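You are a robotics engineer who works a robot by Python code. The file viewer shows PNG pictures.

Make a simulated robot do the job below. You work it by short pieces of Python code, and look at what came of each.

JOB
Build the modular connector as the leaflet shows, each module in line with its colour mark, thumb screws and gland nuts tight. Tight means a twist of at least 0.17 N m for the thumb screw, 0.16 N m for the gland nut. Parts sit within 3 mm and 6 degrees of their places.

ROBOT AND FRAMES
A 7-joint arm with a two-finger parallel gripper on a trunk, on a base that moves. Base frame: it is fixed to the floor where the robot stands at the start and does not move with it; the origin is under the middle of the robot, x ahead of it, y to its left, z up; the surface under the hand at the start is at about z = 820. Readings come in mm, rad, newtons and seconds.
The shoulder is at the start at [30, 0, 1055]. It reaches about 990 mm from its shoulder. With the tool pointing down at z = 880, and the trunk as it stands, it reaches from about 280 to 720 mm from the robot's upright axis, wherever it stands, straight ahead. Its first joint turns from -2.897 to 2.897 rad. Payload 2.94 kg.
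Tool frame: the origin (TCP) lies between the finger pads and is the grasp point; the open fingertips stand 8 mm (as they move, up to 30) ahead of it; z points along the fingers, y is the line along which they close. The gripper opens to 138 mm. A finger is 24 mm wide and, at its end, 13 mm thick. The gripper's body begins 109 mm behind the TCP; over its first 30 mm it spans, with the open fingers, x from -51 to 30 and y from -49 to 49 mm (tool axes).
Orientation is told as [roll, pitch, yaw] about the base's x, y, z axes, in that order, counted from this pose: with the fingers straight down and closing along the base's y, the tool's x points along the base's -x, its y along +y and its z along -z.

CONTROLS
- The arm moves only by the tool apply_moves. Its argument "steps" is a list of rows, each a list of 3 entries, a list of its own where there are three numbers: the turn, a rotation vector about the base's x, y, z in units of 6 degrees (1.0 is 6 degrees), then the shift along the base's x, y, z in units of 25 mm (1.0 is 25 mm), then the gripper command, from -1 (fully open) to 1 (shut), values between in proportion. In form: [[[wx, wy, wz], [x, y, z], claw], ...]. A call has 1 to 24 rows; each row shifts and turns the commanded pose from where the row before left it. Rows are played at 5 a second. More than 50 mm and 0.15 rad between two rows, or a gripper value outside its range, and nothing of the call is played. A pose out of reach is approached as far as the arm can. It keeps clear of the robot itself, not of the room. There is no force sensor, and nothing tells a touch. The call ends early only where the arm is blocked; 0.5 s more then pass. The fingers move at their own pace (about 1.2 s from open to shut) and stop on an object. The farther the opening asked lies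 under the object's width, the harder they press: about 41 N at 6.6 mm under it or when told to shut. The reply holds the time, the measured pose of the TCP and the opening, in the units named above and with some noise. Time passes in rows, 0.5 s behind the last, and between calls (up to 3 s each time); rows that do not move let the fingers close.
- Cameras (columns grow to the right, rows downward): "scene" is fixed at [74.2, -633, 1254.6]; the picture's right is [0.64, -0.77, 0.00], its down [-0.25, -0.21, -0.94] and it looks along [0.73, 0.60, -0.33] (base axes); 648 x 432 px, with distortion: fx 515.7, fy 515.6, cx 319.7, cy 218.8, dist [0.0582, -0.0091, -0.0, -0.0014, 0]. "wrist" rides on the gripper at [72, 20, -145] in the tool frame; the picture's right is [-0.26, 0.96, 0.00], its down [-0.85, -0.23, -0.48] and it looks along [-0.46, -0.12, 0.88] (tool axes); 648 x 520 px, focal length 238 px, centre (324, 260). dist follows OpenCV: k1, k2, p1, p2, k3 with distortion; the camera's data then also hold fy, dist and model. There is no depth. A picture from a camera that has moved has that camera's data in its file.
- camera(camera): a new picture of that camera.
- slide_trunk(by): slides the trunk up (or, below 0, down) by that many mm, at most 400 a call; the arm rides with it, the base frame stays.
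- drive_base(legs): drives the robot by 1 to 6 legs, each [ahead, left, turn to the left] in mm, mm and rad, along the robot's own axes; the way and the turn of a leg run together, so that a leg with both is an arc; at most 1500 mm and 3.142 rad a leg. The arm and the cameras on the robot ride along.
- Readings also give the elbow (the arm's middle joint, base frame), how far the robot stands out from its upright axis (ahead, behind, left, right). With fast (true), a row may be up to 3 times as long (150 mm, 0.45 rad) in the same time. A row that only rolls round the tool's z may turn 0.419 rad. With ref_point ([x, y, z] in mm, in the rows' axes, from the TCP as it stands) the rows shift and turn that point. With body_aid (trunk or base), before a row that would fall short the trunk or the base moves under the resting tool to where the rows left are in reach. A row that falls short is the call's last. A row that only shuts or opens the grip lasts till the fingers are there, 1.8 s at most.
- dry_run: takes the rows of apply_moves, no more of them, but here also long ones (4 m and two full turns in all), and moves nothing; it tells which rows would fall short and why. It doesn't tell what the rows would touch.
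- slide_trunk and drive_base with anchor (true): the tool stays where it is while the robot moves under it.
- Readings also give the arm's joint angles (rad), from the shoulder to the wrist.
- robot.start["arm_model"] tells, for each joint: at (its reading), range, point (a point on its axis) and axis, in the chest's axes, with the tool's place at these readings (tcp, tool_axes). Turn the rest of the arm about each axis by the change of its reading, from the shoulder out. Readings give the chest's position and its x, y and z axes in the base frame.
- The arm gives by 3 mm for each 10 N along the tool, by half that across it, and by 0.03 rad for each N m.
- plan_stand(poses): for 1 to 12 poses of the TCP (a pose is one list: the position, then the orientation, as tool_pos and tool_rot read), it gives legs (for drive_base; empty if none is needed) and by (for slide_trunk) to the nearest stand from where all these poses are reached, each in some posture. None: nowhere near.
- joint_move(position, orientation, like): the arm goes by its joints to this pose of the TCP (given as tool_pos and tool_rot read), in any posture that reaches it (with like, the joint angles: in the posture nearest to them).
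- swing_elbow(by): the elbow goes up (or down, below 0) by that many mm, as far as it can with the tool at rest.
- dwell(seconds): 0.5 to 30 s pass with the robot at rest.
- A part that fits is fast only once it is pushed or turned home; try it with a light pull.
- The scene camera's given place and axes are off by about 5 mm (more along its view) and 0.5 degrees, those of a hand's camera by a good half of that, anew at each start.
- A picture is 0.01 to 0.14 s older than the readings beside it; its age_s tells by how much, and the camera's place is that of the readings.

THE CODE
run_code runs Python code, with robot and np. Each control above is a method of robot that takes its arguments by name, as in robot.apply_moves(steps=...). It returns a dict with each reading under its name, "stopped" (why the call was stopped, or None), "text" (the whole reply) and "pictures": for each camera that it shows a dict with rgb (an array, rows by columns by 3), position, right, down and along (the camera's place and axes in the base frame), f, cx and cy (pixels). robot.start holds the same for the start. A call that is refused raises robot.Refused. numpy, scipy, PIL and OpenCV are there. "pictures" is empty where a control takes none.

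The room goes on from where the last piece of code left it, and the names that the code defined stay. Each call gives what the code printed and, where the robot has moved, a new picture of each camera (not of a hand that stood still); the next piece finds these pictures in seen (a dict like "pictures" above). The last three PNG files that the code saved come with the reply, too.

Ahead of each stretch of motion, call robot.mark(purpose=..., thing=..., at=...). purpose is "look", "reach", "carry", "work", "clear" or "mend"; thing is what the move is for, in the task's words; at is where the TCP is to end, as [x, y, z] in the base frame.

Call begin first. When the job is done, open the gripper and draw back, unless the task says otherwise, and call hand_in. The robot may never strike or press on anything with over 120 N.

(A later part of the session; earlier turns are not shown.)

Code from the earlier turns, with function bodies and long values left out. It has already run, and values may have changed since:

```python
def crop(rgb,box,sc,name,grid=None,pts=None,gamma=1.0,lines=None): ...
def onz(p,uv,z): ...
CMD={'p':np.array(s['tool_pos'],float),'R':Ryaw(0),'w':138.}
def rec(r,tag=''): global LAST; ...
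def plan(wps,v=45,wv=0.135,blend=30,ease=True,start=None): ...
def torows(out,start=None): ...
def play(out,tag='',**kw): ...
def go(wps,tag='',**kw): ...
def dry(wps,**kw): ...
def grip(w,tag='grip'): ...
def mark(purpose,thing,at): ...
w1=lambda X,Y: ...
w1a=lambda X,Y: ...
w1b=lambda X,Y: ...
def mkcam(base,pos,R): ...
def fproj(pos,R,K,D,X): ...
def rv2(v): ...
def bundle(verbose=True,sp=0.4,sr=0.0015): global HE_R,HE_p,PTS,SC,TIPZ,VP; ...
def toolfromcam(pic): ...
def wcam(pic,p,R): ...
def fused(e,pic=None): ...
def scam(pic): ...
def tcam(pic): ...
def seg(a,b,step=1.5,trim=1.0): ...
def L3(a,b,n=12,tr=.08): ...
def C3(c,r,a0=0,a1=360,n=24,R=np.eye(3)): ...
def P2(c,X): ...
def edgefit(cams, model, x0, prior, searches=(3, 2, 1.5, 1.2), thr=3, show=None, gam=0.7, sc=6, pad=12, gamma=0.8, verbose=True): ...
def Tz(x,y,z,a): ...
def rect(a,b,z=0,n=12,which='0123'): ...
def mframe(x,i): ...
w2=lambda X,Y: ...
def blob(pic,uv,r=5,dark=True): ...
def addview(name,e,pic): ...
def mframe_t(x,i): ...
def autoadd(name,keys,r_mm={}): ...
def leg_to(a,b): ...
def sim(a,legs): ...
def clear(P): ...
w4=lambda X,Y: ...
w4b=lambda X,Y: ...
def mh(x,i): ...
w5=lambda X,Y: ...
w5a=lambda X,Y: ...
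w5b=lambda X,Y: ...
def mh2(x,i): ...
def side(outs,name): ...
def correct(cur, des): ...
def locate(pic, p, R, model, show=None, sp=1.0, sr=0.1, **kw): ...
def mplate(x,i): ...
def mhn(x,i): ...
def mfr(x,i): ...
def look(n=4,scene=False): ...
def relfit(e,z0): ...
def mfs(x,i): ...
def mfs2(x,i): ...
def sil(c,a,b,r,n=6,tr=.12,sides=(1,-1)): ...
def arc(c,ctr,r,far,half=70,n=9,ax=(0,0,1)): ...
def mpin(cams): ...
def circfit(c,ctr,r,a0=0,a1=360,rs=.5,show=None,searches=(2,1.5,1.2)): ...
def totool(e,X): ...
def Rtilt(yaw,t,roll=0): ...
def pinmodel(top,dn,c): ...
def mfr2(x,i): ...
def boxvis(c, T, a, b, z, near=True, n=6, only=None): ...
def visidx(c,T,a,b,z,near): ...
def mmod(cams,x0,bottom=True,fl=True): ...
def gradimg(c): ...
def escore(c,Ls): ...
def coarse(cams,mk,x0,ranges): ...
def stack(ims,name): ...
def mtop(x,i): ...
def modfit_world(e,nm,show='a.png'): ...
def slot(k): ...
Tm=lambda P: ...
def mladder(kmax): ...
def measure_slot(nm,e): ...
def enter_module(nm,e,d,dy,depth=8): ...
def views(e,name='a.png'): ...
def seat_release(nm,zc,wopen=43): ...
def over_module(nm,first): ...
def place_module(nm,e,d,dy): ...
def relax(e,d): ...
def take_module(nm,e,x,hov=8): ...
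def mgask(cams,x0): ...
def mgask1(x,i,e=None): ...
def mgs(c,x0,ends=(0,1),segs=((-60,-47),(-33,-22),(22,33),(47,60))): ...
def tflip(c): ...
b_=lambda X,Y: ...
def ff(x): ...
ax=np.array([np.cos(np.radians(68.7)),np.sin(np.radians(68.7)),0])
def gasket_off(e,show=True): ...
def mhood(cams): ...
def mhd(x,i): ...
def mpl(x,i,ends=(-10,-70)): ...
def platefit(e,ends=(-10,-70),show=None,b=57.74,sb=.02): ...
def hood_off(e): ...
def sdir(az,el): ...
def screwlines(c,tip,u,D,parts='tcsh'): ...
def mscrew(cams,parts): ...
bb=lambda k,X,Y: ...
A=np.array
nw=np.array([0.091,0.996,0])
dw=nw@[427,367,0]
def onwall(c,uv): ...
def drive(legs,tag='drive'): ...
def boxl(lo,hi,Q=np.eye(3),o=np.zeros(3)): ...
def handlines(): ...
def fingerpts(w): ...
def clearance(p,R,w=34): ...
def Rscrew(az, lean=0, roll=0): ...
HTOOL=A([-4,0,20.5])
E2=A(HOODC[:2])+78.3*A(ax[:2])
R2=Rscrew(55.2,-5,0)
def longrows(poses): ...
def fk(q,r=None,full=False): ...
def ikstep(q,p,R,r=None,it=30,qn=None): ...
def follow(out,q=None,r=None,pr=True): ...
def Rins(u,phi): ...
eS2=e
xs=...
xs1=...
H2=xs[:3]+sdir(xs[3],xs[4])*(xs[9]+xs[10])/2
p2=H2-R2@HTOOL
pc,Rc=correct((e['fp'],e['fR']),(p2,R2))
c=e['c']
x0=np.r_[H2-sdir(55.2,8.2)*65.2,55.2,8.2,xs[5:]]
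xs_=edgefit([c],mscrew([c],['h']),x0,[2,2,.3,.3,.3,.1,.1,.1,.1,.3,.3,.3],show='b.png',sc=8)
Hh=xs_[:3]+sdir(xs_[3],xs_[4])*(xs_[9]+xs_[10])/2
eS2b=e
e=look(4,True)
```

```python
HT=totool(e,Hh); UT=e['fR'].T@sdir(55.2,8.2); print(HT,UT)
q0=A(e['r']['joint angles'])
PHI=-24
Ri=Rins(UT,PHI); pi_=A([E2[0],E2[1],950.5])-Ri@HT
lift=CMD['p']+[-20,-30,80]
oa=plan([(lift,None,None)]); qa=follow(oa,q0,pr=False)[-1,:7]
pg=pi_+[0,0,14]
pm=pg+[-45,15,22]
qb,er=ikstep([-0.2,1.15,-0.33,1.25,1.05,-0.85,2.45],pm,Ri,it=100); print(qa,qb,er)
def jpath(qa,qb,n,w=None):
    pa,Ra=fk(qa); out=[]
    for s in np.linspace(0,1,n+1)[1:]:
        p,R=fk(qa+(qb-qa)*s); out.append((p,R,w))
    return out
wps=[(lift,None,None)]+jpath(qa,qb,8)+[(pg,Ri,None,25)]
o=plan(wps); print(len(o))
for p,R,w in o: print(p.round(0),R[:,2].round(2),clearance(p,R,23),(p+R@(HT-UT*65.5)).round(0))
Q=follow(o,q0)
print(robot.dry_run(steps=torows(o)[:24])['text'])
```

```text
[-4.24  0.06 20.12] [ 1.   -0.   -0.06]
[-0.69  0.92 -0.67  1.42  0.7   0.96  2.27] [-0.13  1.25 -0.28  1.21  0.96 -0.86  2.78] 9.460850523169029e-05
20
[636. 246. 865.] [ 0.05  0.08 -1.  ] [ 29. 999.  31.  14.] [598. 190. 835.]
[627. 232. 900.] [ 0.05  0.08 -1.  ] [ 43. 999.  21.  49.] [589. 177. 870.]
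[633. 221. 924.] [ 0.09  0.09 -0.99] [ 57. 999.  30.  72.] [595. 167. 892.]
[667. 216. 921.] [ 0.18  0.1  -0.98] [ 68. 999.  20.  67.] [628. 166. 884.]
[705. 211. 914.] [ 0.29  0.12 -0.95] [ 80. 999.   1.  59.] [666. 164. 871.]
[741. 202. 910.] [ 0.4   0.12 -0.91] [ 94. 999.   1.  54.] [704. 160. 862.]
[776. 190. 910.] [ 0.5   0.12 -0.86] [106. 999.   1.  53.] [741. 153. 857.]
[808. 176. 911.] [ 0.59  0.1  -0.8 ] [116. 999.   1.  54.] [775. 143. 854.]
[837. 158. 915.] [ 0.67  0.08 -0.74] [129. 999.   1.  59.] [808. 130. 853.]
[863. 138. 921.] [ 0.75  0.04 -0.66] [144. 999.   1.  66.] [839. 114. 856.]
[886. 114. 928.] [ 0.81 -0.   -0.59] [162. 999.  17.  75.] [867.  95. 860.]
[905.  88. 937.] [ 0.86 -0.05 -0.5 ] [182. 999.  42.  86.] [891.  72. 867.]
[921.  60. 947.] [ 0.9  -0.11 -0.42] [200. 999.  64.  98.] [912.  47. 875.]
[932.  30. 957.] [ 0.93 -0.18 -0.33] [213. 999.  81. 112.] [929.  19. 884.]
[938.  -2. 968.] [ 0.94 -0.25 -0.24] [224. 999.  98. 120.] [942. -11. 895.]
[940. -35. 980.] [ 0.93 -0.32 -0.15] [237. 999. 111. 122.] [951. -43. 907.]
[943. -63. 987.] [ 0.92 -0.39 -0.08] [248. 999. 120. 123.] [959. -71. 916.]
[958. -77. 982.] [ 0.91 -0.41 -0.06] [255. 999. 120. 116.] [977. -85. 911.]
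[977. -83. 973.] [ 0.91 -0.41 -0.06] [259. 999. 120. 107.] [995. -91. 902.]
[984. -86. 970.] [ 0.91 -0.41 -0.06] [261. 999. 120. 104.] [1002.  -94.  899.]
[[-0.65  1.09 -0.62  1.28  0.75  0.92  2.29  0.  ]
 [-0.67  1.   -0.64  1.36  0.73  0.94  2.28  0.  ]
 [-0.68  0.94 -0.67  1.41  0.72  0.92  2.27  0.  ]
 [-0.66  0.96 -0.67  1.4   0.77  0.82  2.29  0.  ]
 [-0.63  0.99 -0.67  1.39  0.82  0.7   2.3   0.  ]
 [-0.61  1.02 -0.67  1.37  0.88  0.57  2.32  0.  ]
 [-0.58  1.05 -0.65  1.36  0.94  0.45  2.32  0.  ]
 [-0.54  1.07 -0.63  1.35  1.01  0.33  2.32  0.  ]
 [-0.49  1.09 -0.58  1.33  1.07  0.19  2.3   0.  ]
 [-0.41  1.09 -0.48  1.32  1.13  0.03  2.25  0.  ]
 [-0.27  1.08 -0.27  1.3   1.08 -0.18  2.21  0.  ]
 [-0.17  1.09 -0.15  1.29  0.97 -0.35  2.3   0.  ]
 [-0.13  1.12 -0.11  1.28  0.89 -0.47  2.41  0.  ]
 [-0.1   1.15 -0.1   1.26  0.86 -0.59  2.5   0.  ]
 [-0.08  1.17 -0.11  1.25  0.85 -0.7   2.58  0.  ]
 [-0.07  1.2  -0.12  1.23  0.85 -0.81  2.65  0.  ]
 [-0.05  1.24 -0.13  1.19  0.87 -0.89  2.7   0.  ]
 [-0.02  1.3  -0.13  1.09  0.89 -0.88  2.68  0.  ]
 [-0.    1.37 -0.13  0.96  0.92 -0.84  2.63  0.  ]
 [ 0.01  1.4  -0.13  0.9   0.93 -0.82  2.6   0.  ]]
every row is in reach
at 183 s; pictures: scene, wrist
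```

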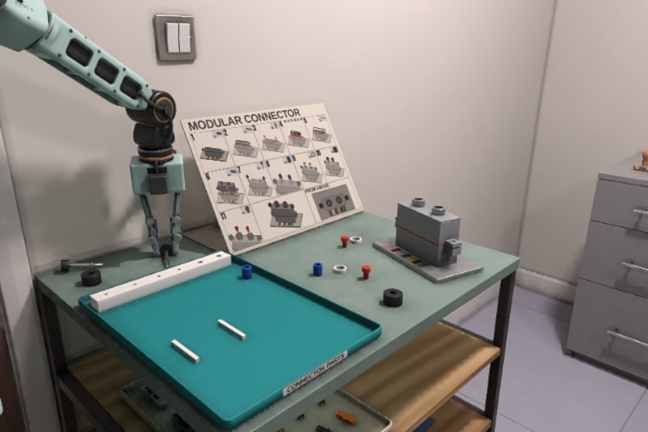

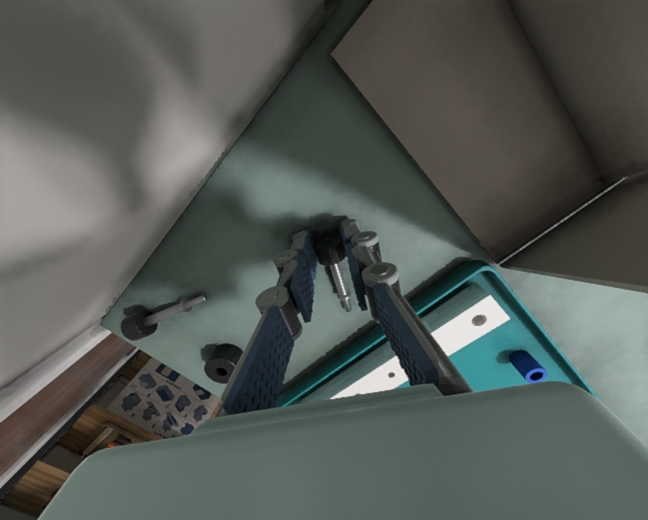

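```python
via=A([640,75,965.]); Rv=rv2([0,0,np.radians(-14)])@CMD['R']
l1=CMD['p']+[-12,-15,55]
oa=plan([(l1,None,None),(via,Rv,None)]); qa=follow(oa,q0,pr=False)[-1,:7]; print(qa)
wps=[(l1,None,None),(via,Rv,None)]+jpath(qa,qb,8)[1:]+[(pg,Ri,None,25)]
o=plan(wps); print(len(o))
for p,R,w in o: print(p.round(0),R[:,2].round(2),clearance(p,R,23),(p+R@(HT-UT*65.5)).round(0))
Q=follow(o,q0)
print(robot.dry_run(steps=torows(o)[:24])['text'])
```

```text
[-0.55  0.8  -0.76  1.59  0.71  0.95  2.22]
22
[636. 247. 866.] [ 0.05  0.08 -1.  ] [ 28. 999.  31.  14.] [598. 191. 836.]
[630. 232. 898.] [ 0.05  0.08 -1.  ] [ 44. 999.  18.  47.] [591. 177. 868.]
[630. 198. 921.] [ 0.05  0.08 -1.  ] [ 80. 999.  38.  69.] [589. 145. 891.]
[633. 156. 936.] [ 0.06  0.07 -1.  ] [126. 999.  59.  84.] [589. 106. 906.]
[637. 114. 951.] [ 0.06  0.07 -1.  ] [171. 999.  86.  99.] [589.  67. 921.]
[649.  82. 960.] [ 0.1   0.06 -0.99] [206. 999. 100. 108.] [600.  38. 928.]
[683.  72. 955.] [ 0.2   0.06 -0.98] [218. 999.  83. 101.] [634.  31. 919.]
[723.  70. 947.] [ 0.32  0.04 -0.95] [220. 999.  73.  91.] [676.  32. 904.]
[762.  67. 939.] [ 0.43  0.02 -0.9 ] [218. 999.  69.  82.] [718.  32. 891.]
[797.  62. 936.] [ 0.53 -0.   -0.85] [218. 999.  70.  78.] [757.  30. 882.]
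[829.  55. 936.] [ 0.62 -0.02 -0.78] [220. 999.  75.  78.] [793.  27. 878.]
[857.  47. 938.] [ 0.71 -0.05 -0.71] [224. 999.  83.  82.] [827.  22. 876.]
[881.  36. 943.] [ 0.78 -0.08 -0.62] [230. 999.  93.  88.] [857.  15. 877.]
[901.  23. 949.] [ 0.84 -0.12 -0.53] [234. 999. 104.  96.] [883.   5. 880.]
[917.   9. 956.] [ 0.88 -0.17 -0.44] [237. 999. 110. 106.] [906.  -7. 885.]
[929.  -8. 964.] [ 0.91 -0.22 -0.35] [240. 999. 115. 118.] [925. -21. 892.]
[936. -27. 973.] [ 0.93 -0.28 -0.25] [242. 999. 120. 125.] [939. -37. 900.]
[939. -47. 982.] [ 0.93 -0.34 -0.16] [246. 999. 123. 125.] [949. -56. 910.]
[942. -66. 988.] [ 0.92 -0.39 -0.08] [250. 999. 122. 124.] [959. -74. 916.]
[958. -77. 982.] [ 0.91 -0.41 -0.06] [255. 999. 121. 117.] [976. -85. 912.]
[977. -83. 973.] [ 0.91 -0.41 -0.06] [259. 999. 120. 108.] [995. -91. 902.]
[984. -86. 970.] [ 0.91 -0.41 -0.06] [261. 999. 120. 104.] [1002.  -94.  899.]
[[-0.65  1.09 -0.62  1.28  0.75  0.92  2.3   0.  ]
 [-0.66  1.01 -0.64  1.35  0.73  0.94  2.28  0.  ]
 [-0.65  0.93 -0.67  1.43  0.72  0.94  2.27  0.  ]
 [-0.62  0.88 -0.7   1.5   0.72  0.94  2.25  0.  ]
 [-0.58  0.83 -0.73  1.56  0.72  0.94  2.23  0.  ]
 [-0.55  0.81 -0.75  1.58  0.73  0.92  2.22  0.  ]
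 [-0.53  0.84 -0.76  1.57  0.77  0.82  2.24  0.  ]
 [-0.52  0.89 -0.75  1.54  0.84  0.69  2.25  0.  ]
 [-0.5   0.94 -0.74  1.51  0.9   0.56  2.27  0.  ]
 [-0.48  0.98 -0.72  1.47  0.97  0.42  2.28  0.  ]
 [-0.44  1.01 -0.68  1.45  1.04  0.28  2.28  0.  ]
 [-0.39  1.03 -0.6   1.42  1.12  0.13  2.24  0.  ]
 [-0.27  1.02 -0.41  1.39  1.14 -0.09  2.18  0.  ]
 [-0.12  1.03 -0.19  1.36  1.03 -0.31  2.21  0.  ]
 [-0.08  1.07 -0.12  1.33  0.92 -0.45  2.34  0.  ]
 [-0.05  1.11 -0.1   1.3   0.87 -0.58  2.45  0.  ]
 [-0.04  1.15 -0.09  1.28  0.84 -0.7   2.55  0.  ]
 [-0.04  1.19 -0.09  1.25  0.84 -0.82  2.63  0.  ]
 [-0.03  1.23 -0.1   1.2   0.86 -0.9   2.68  0.  ]
 [-0.01  1.3  -0.1   1.09  0.87 -0.89  2.66  0.  ]
 [ 0.01  1.37 -0.1   0.96  0.9  -0.85  2.61  0.  ]
 [ 0.02  1.4  -0.09  0.9   0.91 -0.83  2.59  0.  ]]
every row is in reach
at 183 s; pictures: scene, wrist
```

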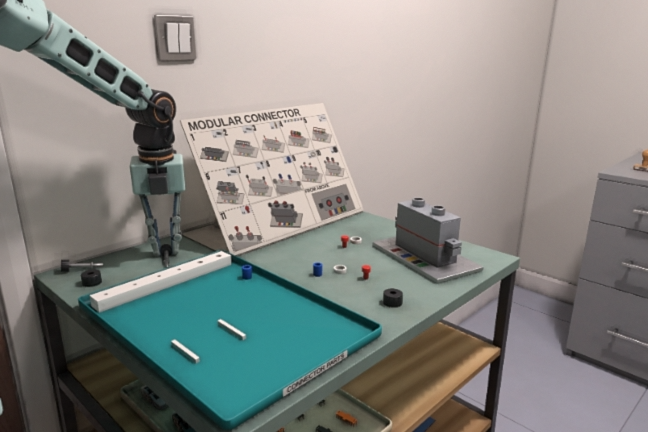

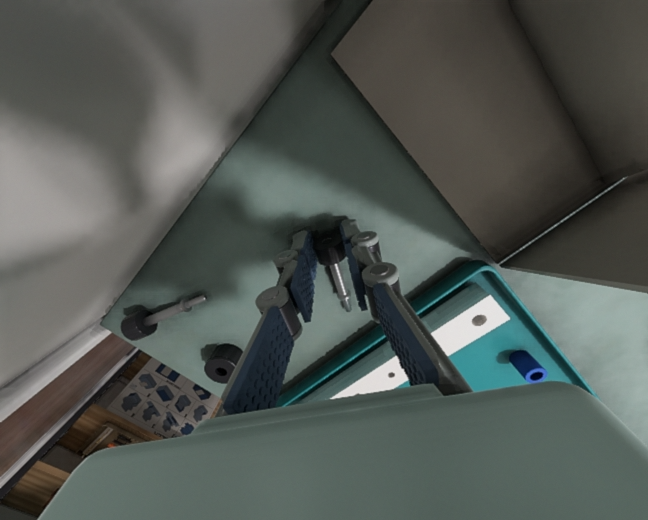

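```python
l1=CMD['p']+[-20,-18,55]
pm=pg+[-35,28,22]
qb,er=ikstep(qb,pm,Ri,it=100)
wps=[(l1,None,None),(via,Rv,None)]+jpath(qa,qb,8)[1:]+[(pg+1.5*ax,Ri,None,20)]
o=plan(wps); print(len(o),A([clearance(p,R,23) for p,R,w in o]).min(0))
mark('carry','thumb screw',pi_+[0,0,-12])
e=play(o,'s2 over E2'); e=look(4,True)
c=e['c']; tipw=e['fp']+e['fR']@(HT-UT*65.2); print('tip',tipw,'axis',e['fR']@UT)
U=P2(c,A([tipw,[E2[0],E2[1],884.8]])); print(U)
side([crop(c,(290,220,400,360),7,None,10,pts=U,gamma=.8),crop(e['S'],(370,160,470,260),9,None,10)],'a.png')
```

```text
23 [ 29. 999.  24.  13.]
[88] s2 over E2 t=188.1 pos=[985.3 -85.2 972.9] rpy=[ -5.7  86.2 150.3] w=22.9 err=[ 1.1 -1.1  3. ] rerr(mrad)=[6. 6. 0.] q=[-0.01  1.4  -0.17  0.91  0.97 -0.79  2.61] 
   fused [985.85 -84.89 973.03] [ -5.98  86.23 149.98] f-err [ 1.7 -0.7  3.1]
tip [1003.57  -92.59  902.28] axis [ 0.01 -0.01  1.  ]
[[347.67 310.15]
 [353.72 324.06]]
at 188 s; pictures: scene, wrist, a.png
```

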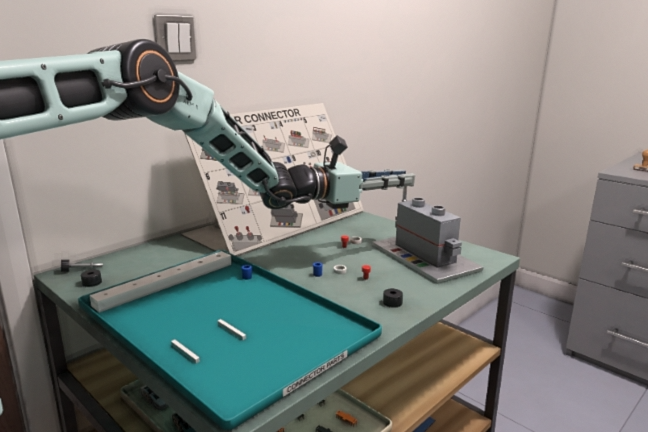

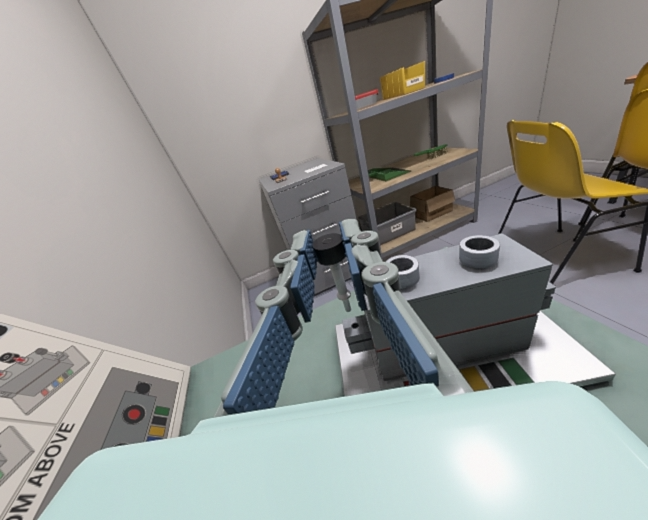

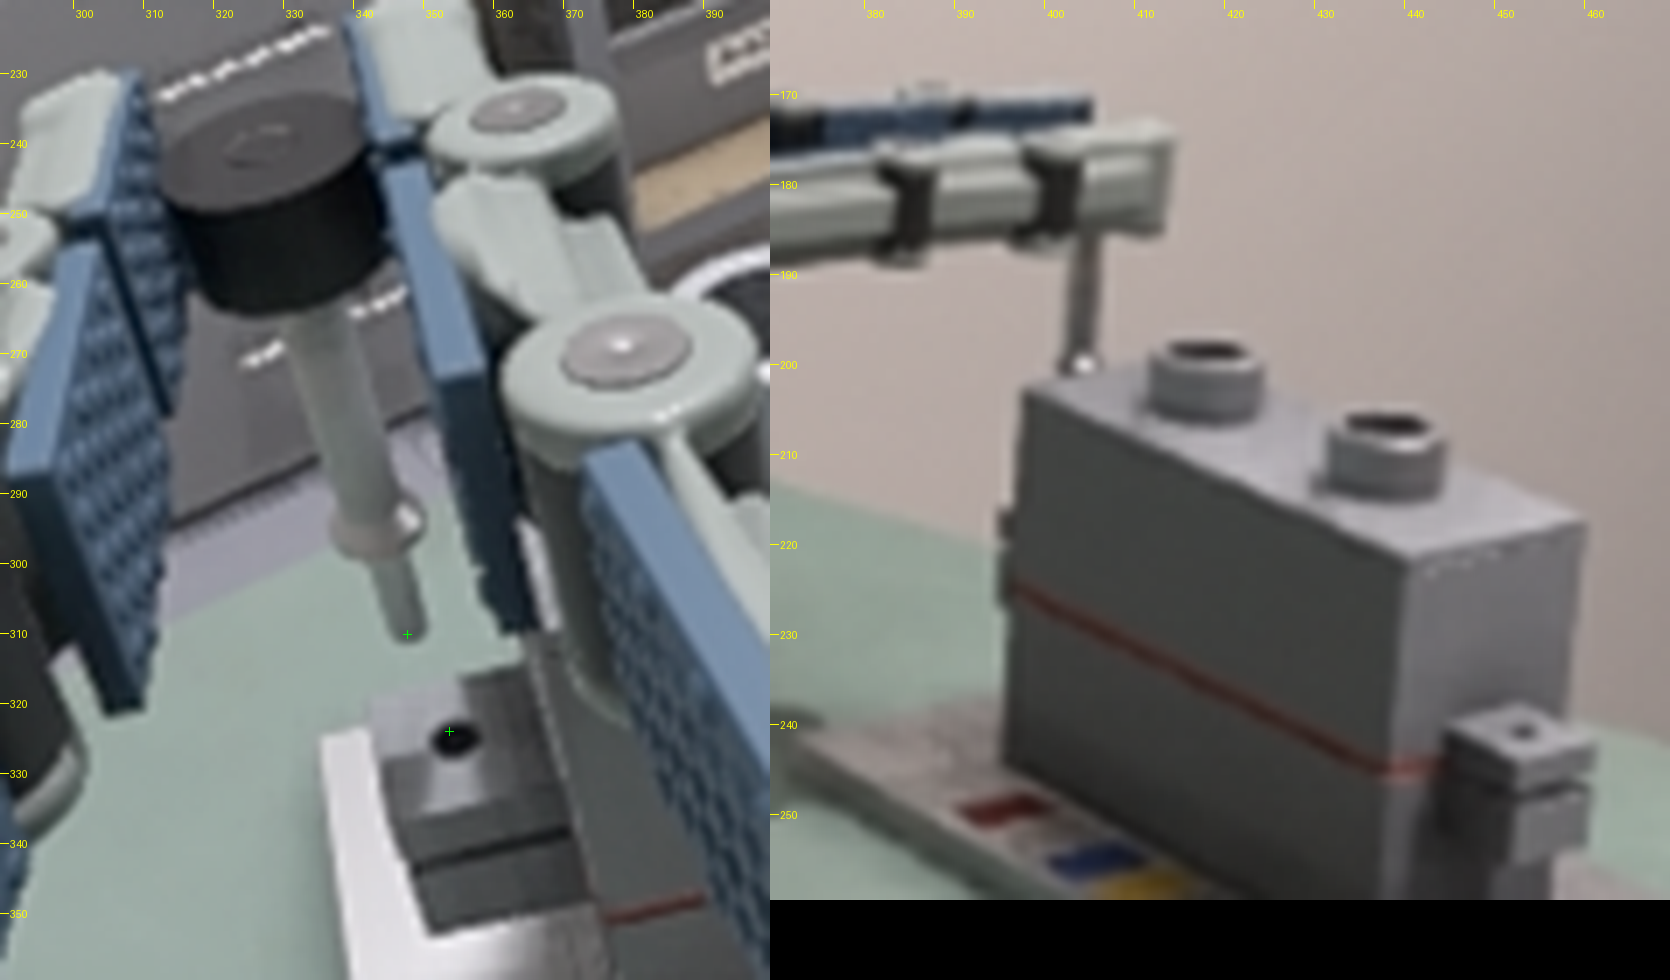

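```python
eE2=e
for z in(884.8,883.8,882.8): print(z,onz(c,(354.6,325.2),z))
```

```text
884.8 [1000.08  -93.6   884.8 ]
883.8 [1000.94  -93.89  883.8 ]
882.8 [1001.8   -94.17  882.8 ]
at 188 s; pictures: none, as the robot has not moved
```

```python
def mhside(x,i):
    T=Tz(*x[:4]); L=[L3([-66.26,25,0],[25,25,0],14),L3([-66.26,25,0],[-66.26,-25,0],10),L3([-66.26,-25,0],[-50,-25,0],5),L3([-10,-25,0],[15,-25,0],5),L3([-66.26,25,-3],[-66.26,25,-40],8)]
    L+=[C3([-30.15,0,14.23],12.8,n=24),C3([-30.15,0,14.23],9.06,n=20)]
    L+=[C3([78.3,0,x[4]],x[5],n=16)]
    return [T(l) for l in L]
xh=edgefit([c],mhside,[973.3,-166.6,924.4,68.72,-41.5,3.3],[3,3,3,.5,3,.5],show='a.png',sc=4)
print('hole',Tz(*xh[:4])(A([[78.3,0,xh[4]]])))
# screw in the tool frame
ct=tcam(e['W'])
tt=HT-UT*65.2
def msct(x,i):
    u=A([1,x[3],x[4]]);u/=np.linalg.norm(u); tip=x[:3]-u*65.2; P=lambda h:tip+u*h
    return sil(ct,P(3),P(14),x[5],6)+sil(ct,P(27),P(50),x[6],8)+[arc(ct,P(72.2),11.4,True,60,11,ax=u),arc(ct,P(72.2),11.4,False,60,11,ax=u),arc(ct,P(58.2),11.4,False,50,9,ax=u),arc(ct,P(0),x[7],False,60,5,ax=u),arc(ct,P(x[8]),6,False,70,7,ax=u)]
xt=edgefit([ct],msct,np.r_[HT,0,UT[2],2.7,4,2.2,19.5],[.5,.5,.5,.02,.01,.3,.3,.5,1],show='b.png',sc=6,searches=(1.5,1.2))
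```

```text
fit [ 972.36 -166.77  924.38   68.76  -40.32    2.9 ] sd [0.11 0.13 0.11 0.14 0.32 0.08] rms px 0.26
hole [[1000.73  -93.79  884.05]]
fit [-4.58  0.14 20.53 -0.01 -0.07  2.68  4.24  2.34 18.  ] sd [0.23 0.12 0.51 0.   0.01 0.09 0.07 0.36 0.38] rms px 0.28
at 188 s; pictures: a.png, b.png
```

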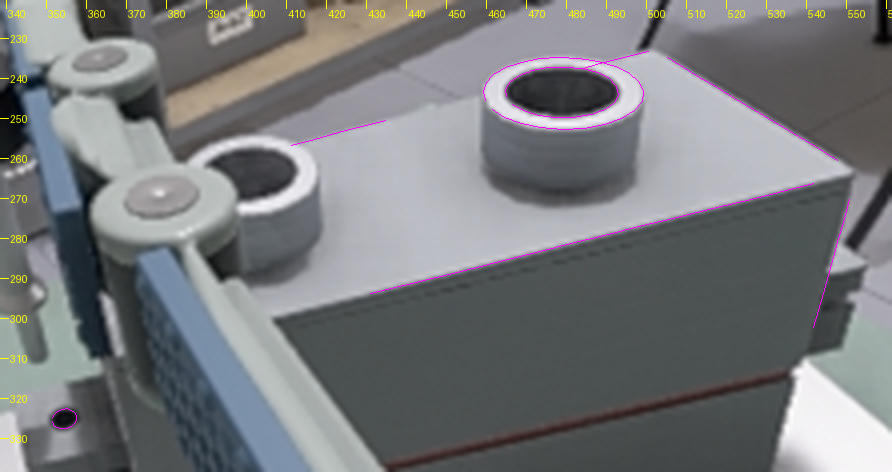

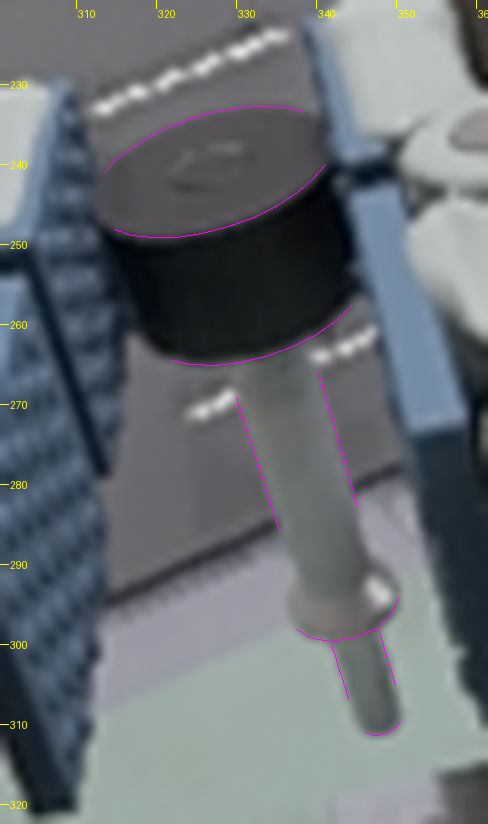

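```python
UT=A([1,xt[3]*.7,(xt[4]+UT[2])/2]);UT/=np.linalg.norm(UT); HT=(HT+xt[:3])/2; TT=HT-UT*65.2; print(UT,HT,TT)
hole=A([1000.9,-93.8,884.8])
def upright(Rcur,u):
    v=Rcur@u; ax_=np.cross(v,[0,0,1]); s=np.linalg.norm(ax_)
    return rv2(ax_/s*np.arctan2(s,v[2]))@Rcur
Rd=upright(e['fR'],UT); pd=hole+[0,0,3]-Rd@TT
pc,Rc=correct((e['fp'],e['fR']),(pd,Rd)); print(pc-CMD['p'])
e=go([(pc,Rc,None,7)],'s2 at E2'); e=look(4,True); c=e['c']
xh=edgefit([c],mhside,xh,[3,3,3,.5,.3,.1]); hh=Tz(*xh[:4])(A([[78.3,0,-39.6]]))[0]
tipw=e['fp']+e['fR']@TT; print('tip',tipw,'hole',hh,'axis',e['fR']@UT)
crop(c,(325,280,380,340),14,'a.png',10,pts=P2(c,A([tipw,hh,[tipw[0],tipw[1],884]])),gamma=.8)
```

```text
[ 1.   -0.01 -0.06] [-4.41  0.1  20.32] [-69.48   0.49  24.46]
[ -3.19  -0.7  -14.34]
[89] s2 at E2 t=189.1 pos=[982.1 -86.8 957.5] rpy=[ -5.7  86.2 150.3] w=22.9 err=[ 1.1 -2.   1.9] rerr(mrad)=[8. 8. 0.] q=[-0.01  1.42 -0.17  0.9   0.96 -0.81  2.63] 
   fused [983.3  -86.24 957.53] [ -5.99  86.19 149.98] f-err [ 2.3 -1.4  2. ]
fit [ 972.49 -166.63  923.36   68.85  -40.4     2.89] sd [0.11 0.13 0.1  0.12 0.23 0.07] rms px 0.24
tip [1001.41  -94.31  886.59] hole [1000.74  -93.6   883.76] axis [ 0. -0.  1.]
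at 189 s; pictures: scene, wrist, a.png
```

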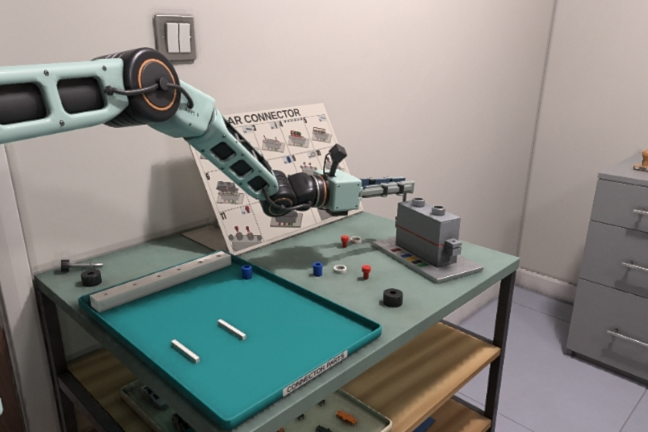

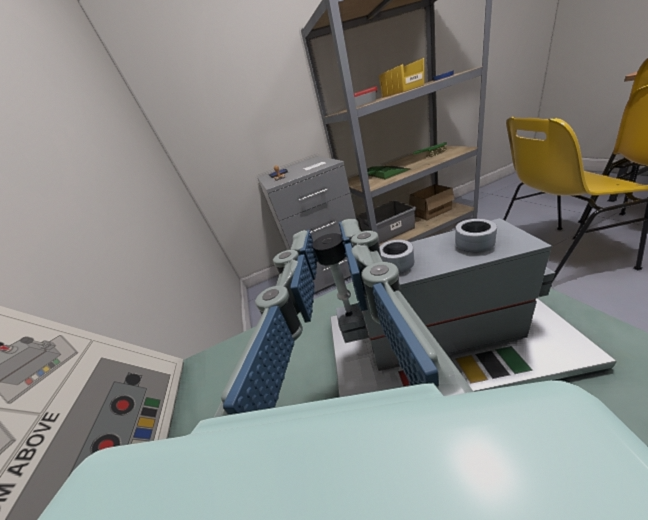

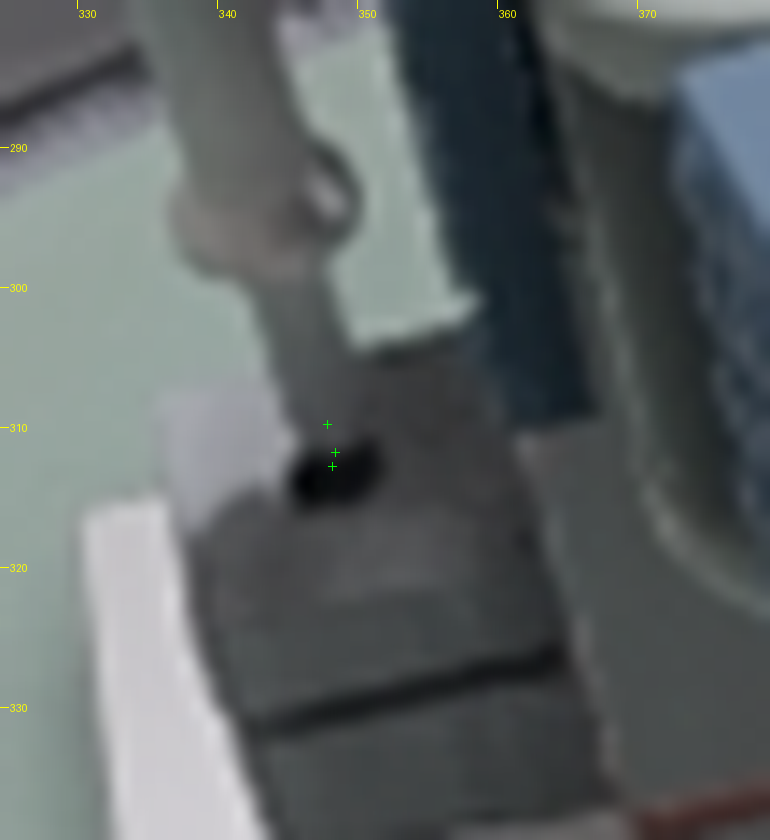

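```python
p_=CMD['p'].copy()
e=go([(p_+[-1.1,.9,-1.2],None,None,3),(p_+[-1.1,.9,-9],None,None,4)],'s2 in 6'); e=look(4,True); c=e['c']
xh=edgefit([c],lambda x,i:mhside(x,i)[:-1],xh,[3,3,3,.5,.3,.1]); hh=Tz(*xh[:4])(A([[78.3,0,-39.6]]))[0]
tipw=e['fp']+e['fR']@TT; print('tip',tipw,'hole',hh,'axis',e['fR']@UT)
side([crop(c,(305,225,380,340),9,None,10,gamma=.8),crop(eE2['c'],(305,225,380,340),9,None,10,gamma=.8)],'a.png')
```

```text
[90] s2 in 6 t=190.4 pos=[981.1 -86.6 947.4] rpy=[ -5.7  86.2 150.2] w=22.9 err=[ 1.2 -2.7  0.8] rerr(mrad)=[ 7.  7. -2.] q=[-0.01  1.44 -0.17  0.89  0.96 -0.81  2.64] 
   fused [982.01 -85.43 947.1 ] [ -5.36  86.24 150.56] f-err [ 2.1 -1.5  0.5]
fit [ 972.73 -166.49  923.62   68.88  -40.4     2.89] sd [0.19 0.3  0.18 0.16 0.3  0.1 ] rms px 0.29
tip [1000.13  -93.59  876.17] hole [1000.94  -93.45  884.02] axis [ 0. -0.  1.]
at 190 s; pictures: scene, wrist, a.png
```

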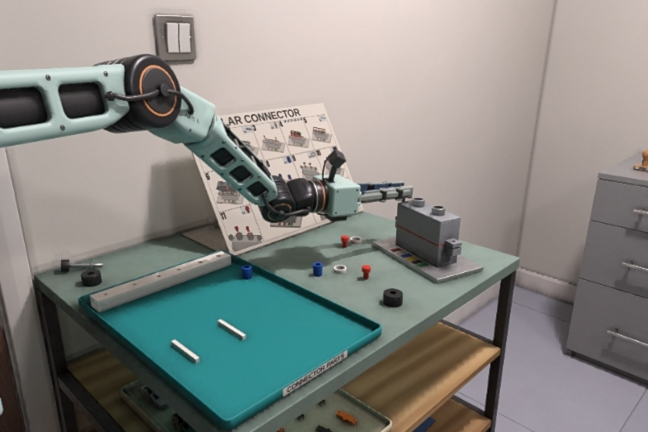

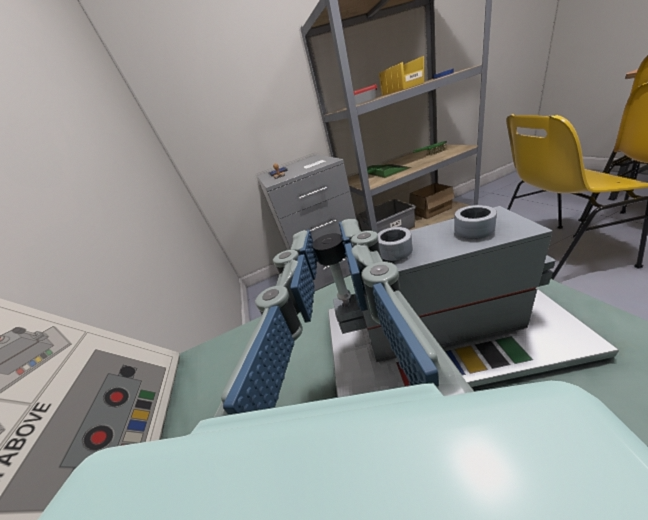

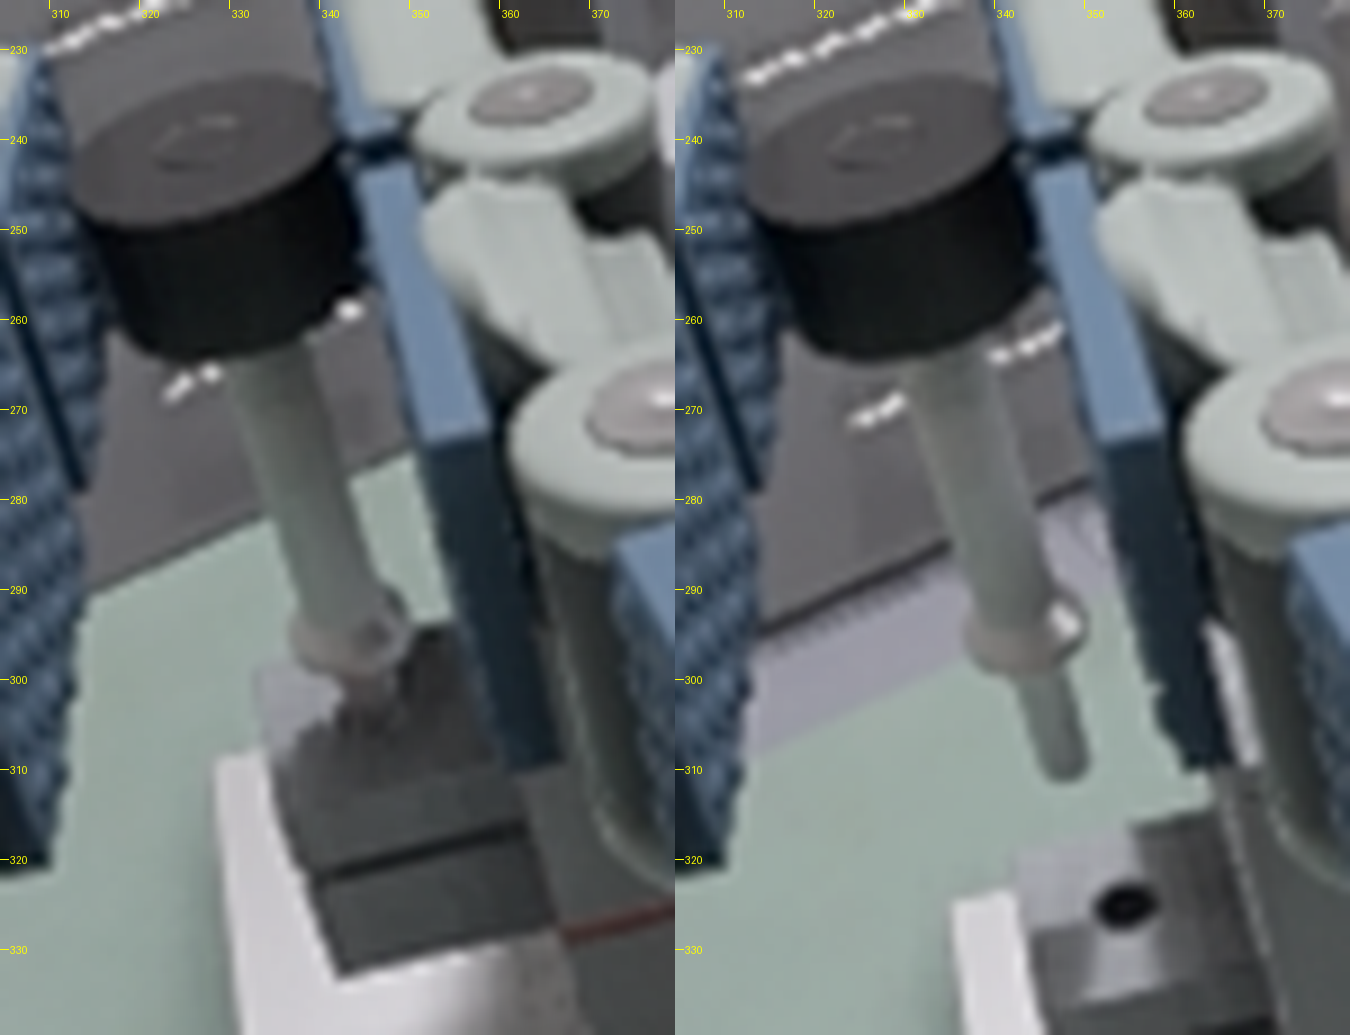

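```python
eI=e
p_=CMD['p'].copy()
e=go([(p_+[.4,.2,-4],None,None,3)],'s2 in 12'); e=look(4,True); c=e['c']
xh=edgefit([c],lambda x,i:mhside(x,i)[:-1],xh,[3,3,3,.5,.3,.1]); hh=Tz(*xh[:4])(A([[78.3,0,-39.6]]))[0]
tipw=e['fp']+e['fR']@TT; print('tip',tipw,'hole',hh,'axis',e['fR']@UT)
side([crop(c,(305,225,380,340),9,None,10,gamma=.8),crop(eI['c'],(305,225,380,340),9,None,10,gamma=.8)],'a.png')
crop(e['S'],(370,160,470,260),9,'b.png',10)
```

```text
[91] s2 in 12 t=191.3 pos=[981.2 -86.1 944.8] rpy=[ -5.6  86.3 150.3] w=22.9 err=[ 0.9 -2.4  2.2] rerr(mrad)=[ 6.  5. -2.] q=[-0.01  1.45 -0.17  0.88  0.96 -0.81  2.63] 
   fused [981.44 -85.28 943.72] [ -4.96  86.31 150.93] f-err [ 1.1 -1.5  1.2]
fit [ 972.08 -166.77  923.48   68.99  -40.4     2.89] sd [0.19 0.3  0.17 0.16 0.3  0.1 ] rms px 0.29
tip [999.62 -93.52 872.81] hole [1000.16  -93.68  883.88] axis [0. 0. 1.]
at 191 s; pictures: scene, wrist, a.png, b.png
```

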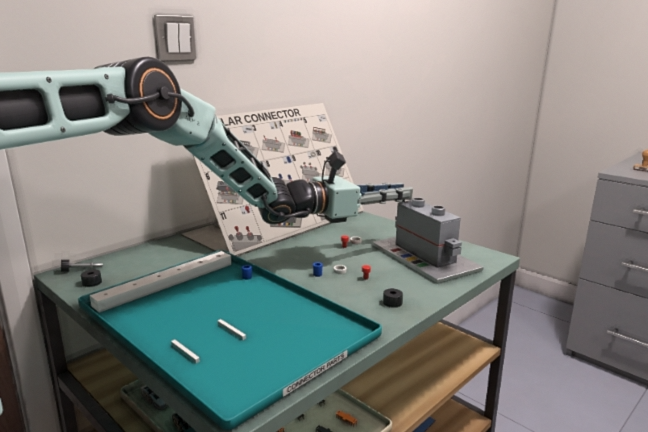

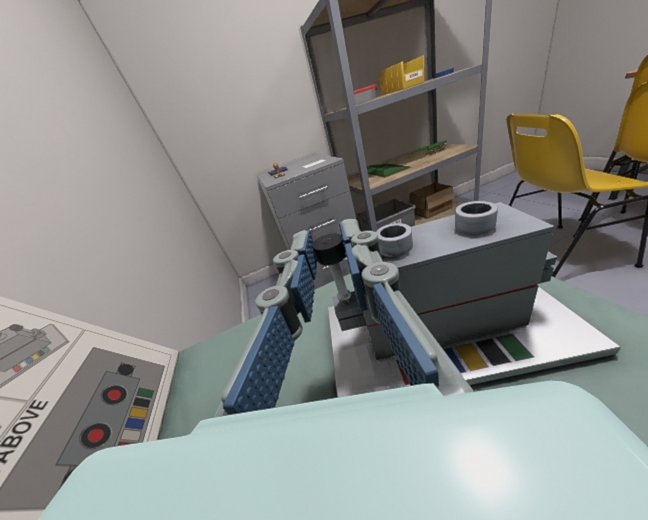

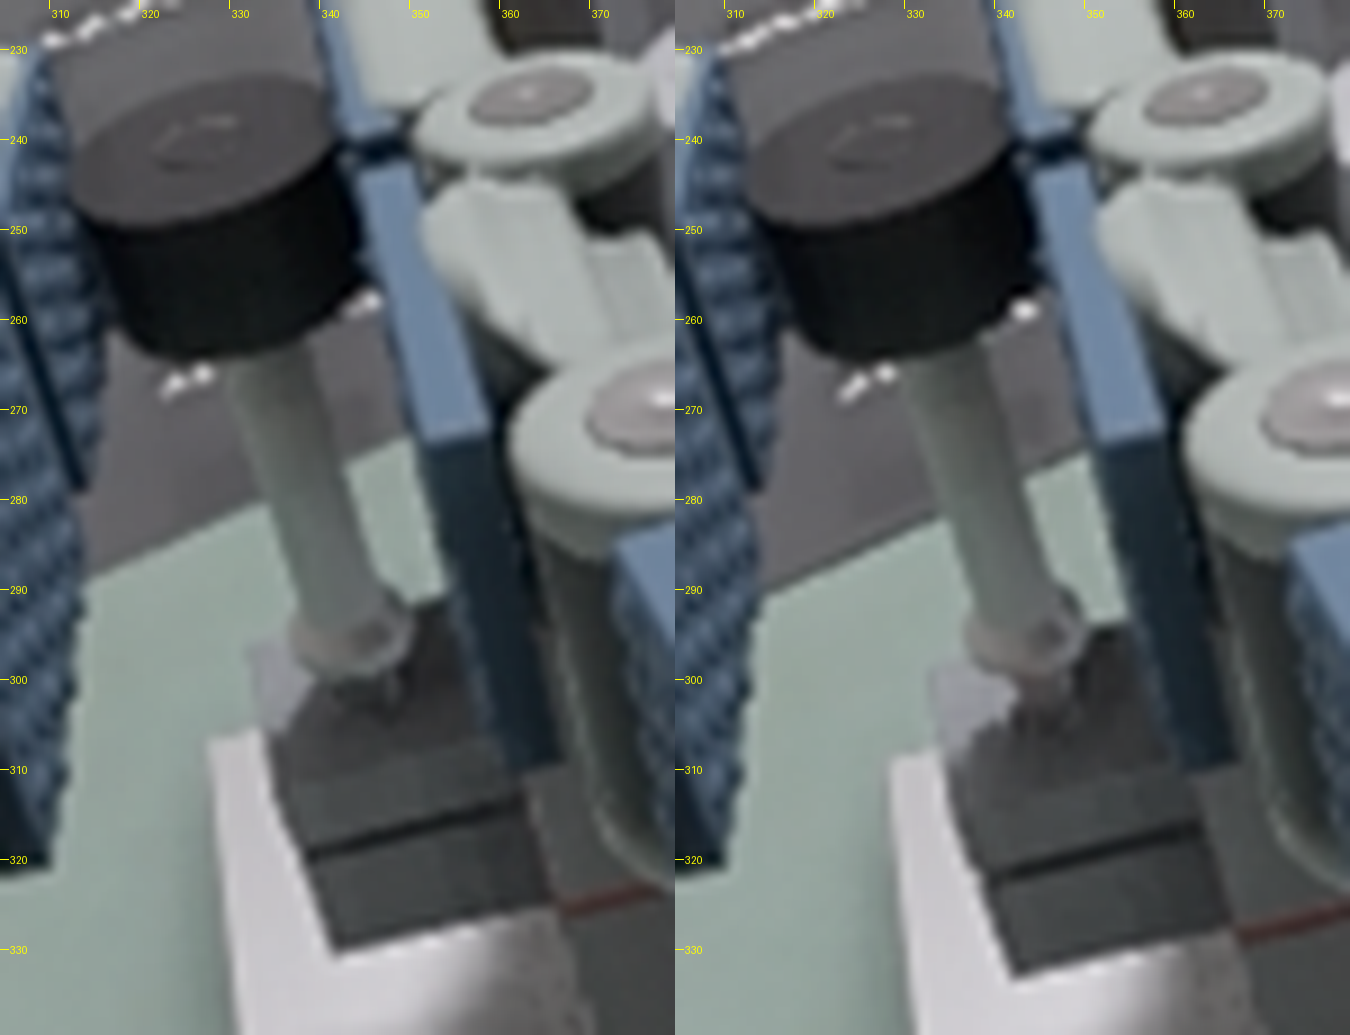

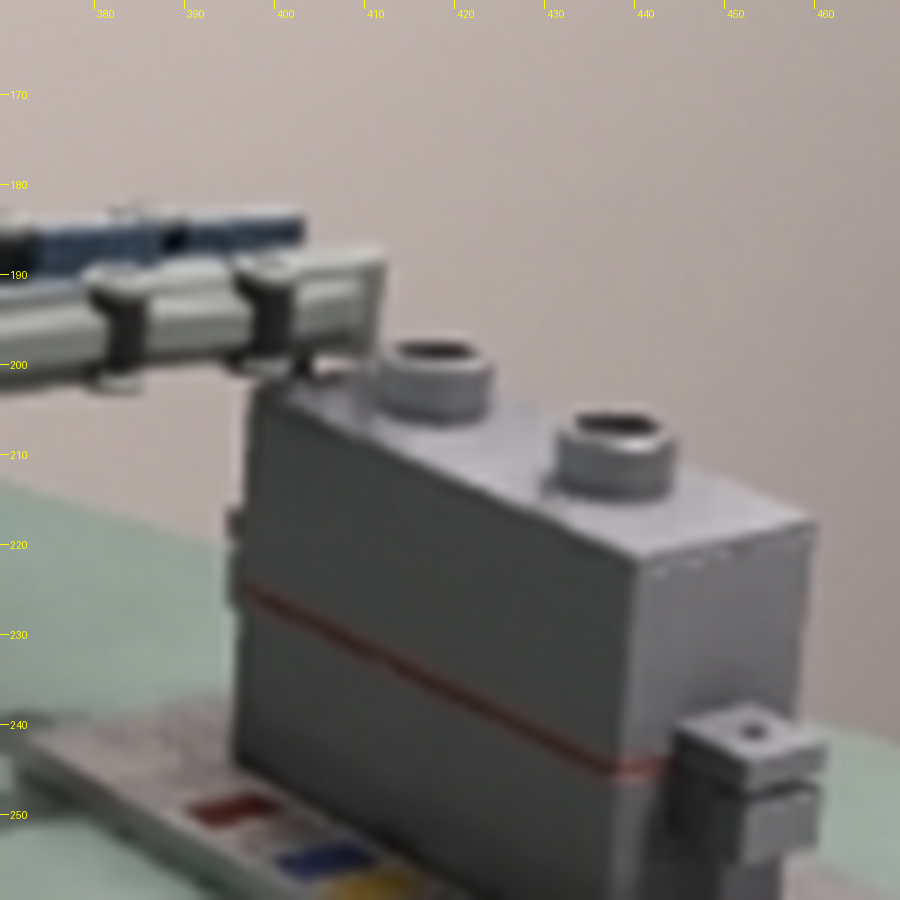

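```python
eI2=e
p_=CMD['p'].copy()
e=go([(p_+[.3,0,-2.2],None,None,3)],'s2 in 14'); e=look(4,True); c=e['c']
xh=edgefit([c],lambda x,i:mhside(x,i)[:-1],xh,[3,3,3,.5,.3,.1]); hh=Tz(*xh[:4])(A([[78.3,0,-39.6]]))[0]
tipw=e['fp']+e['fR']@TT; print('tip',tipw,'hole',hh,'axis',e['fR']@UT)
side([crop(c,(305,225,380,340),9,None,10,gamma=.8),crop(eI2['c'],(305,225,380,340),9,None,10,gamma=.8)],'a.png')
```

```text
[92] s2 in 14 t=191.9 pos=[981.  -86.1 944.8] rpy=[ -6.   86.4 150. ] w=22.9 err=[ 0.4 -2.4  4.4] rerr(mrad)=[ 6.  4. -1.] q=[-0.01  1.45 -0.17  0.87  0.96 -0.82  2.63] 
   fused [981.3  -85.7  944.87] [ -5.    86.43 150.94] f-err [ 0.7 -2.   4.5]
fit [ 972.12 -167.27  924.71   69.08  -40.4     2.89] sd [0.19 0.3  0.17 0.16 0.3  0.1 ] rms px 0.27
tip [999.62 -93.99 874.01] hole [1000.08  -94.13  885.11] axis [-0.  0.  1.]
at 192 s; pictures: scene, wrist, a.png
```

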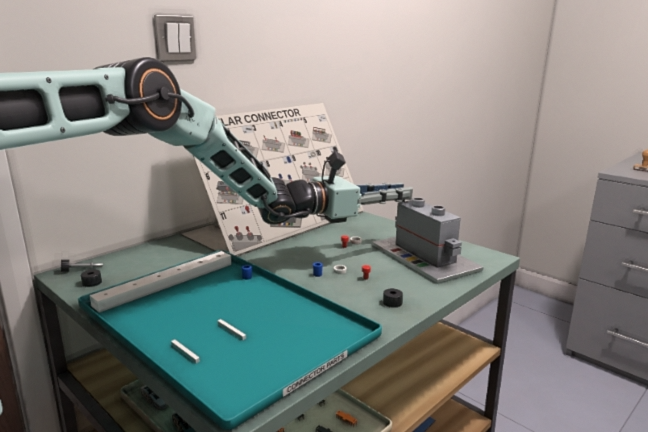

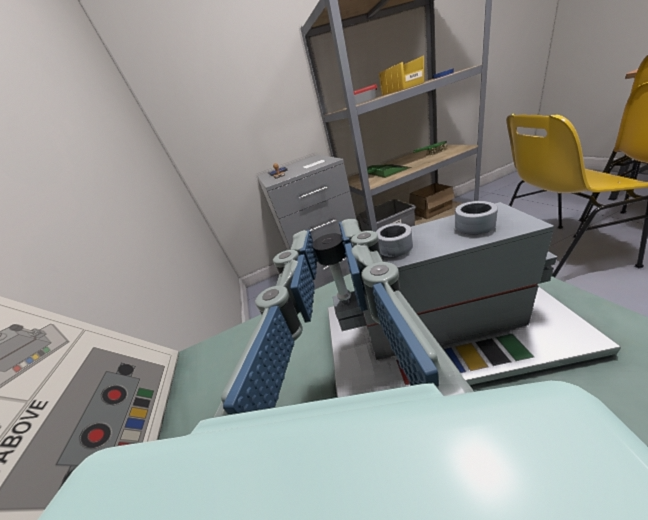

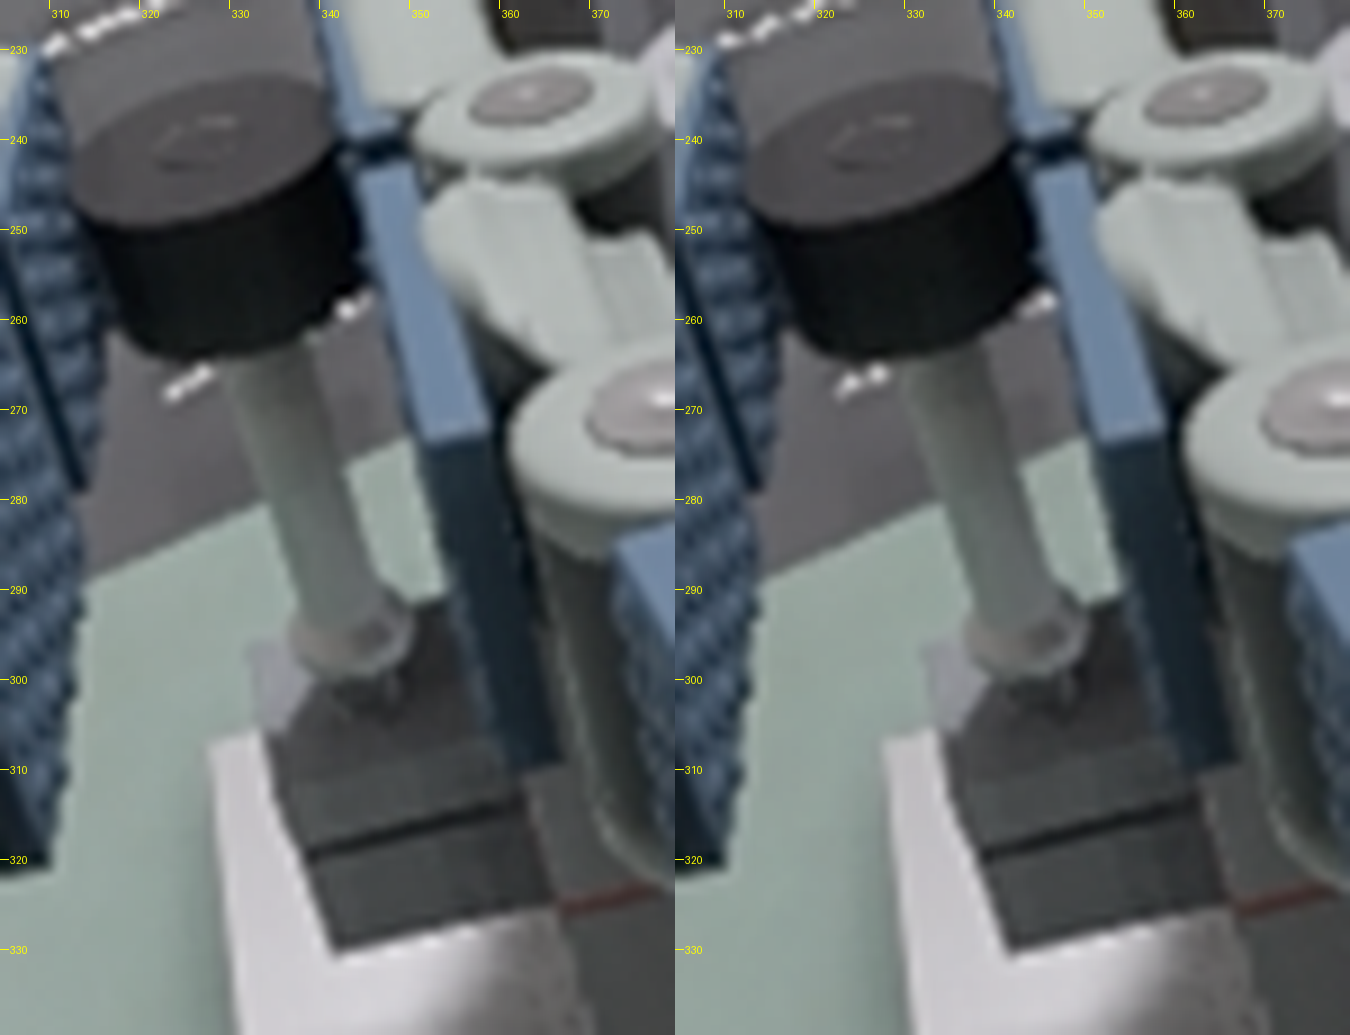

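```python
cams=[eS2['c'],eS2b['c'],e['S']]
x0=[528.2,299,824.3,152.7,8.3, 2.6,19,6,4.1,58.2,72.2,11.4]
xs1=edgefit(cams,mscrew(cams,['tesh','tesh','h']),x0,[3,3,.6,3,.5,.2,1,.5,.2,.7,.7,.3],show='b.png',sc=5)
H1=xs1[:3]+sdir(xs1[3],xs1[4])*(xs1[9]+xs1[10])/2; print('head1',H1)
print(nw,dw)
for ee,pts in((eS2,[(123,302),(160,251),(200,198.5),(248,134)]),):
    for p in pts:
        X=onz(ee['c'],p,822); print(X,dw-X@nw)
side([crop(eS2['c'],(100,230,190,330),8,None,10,gamma=.7),crop(eS2b['c'],(80,260,170,360),8,None,10,gamma=.7)],'a.png')
```

```text
fit [527.77 299.44 823.9  151.96   8.64   2.43  19.     6.     3.72  56.13  69.85  11.72] sd [0.34 0.11 0.38 0.18 0.41 0.08 1.   0.5  0.1  0.25 0.29 0.09] rms px 0.35
head1 [472.8  328.71 833.36]
[0.09 1.   0.  ] 404.389
[434.17 360.52 822.  ] 5.803424175255884
[516.38 354.94 822.  ] 3.875642219040799
[586.83 348.94 822.  ] 3.4460908455591266
[656.93 343.61 822.  ] 2.3719828796925526
at 192 s; pictures: b.png, a.png
```

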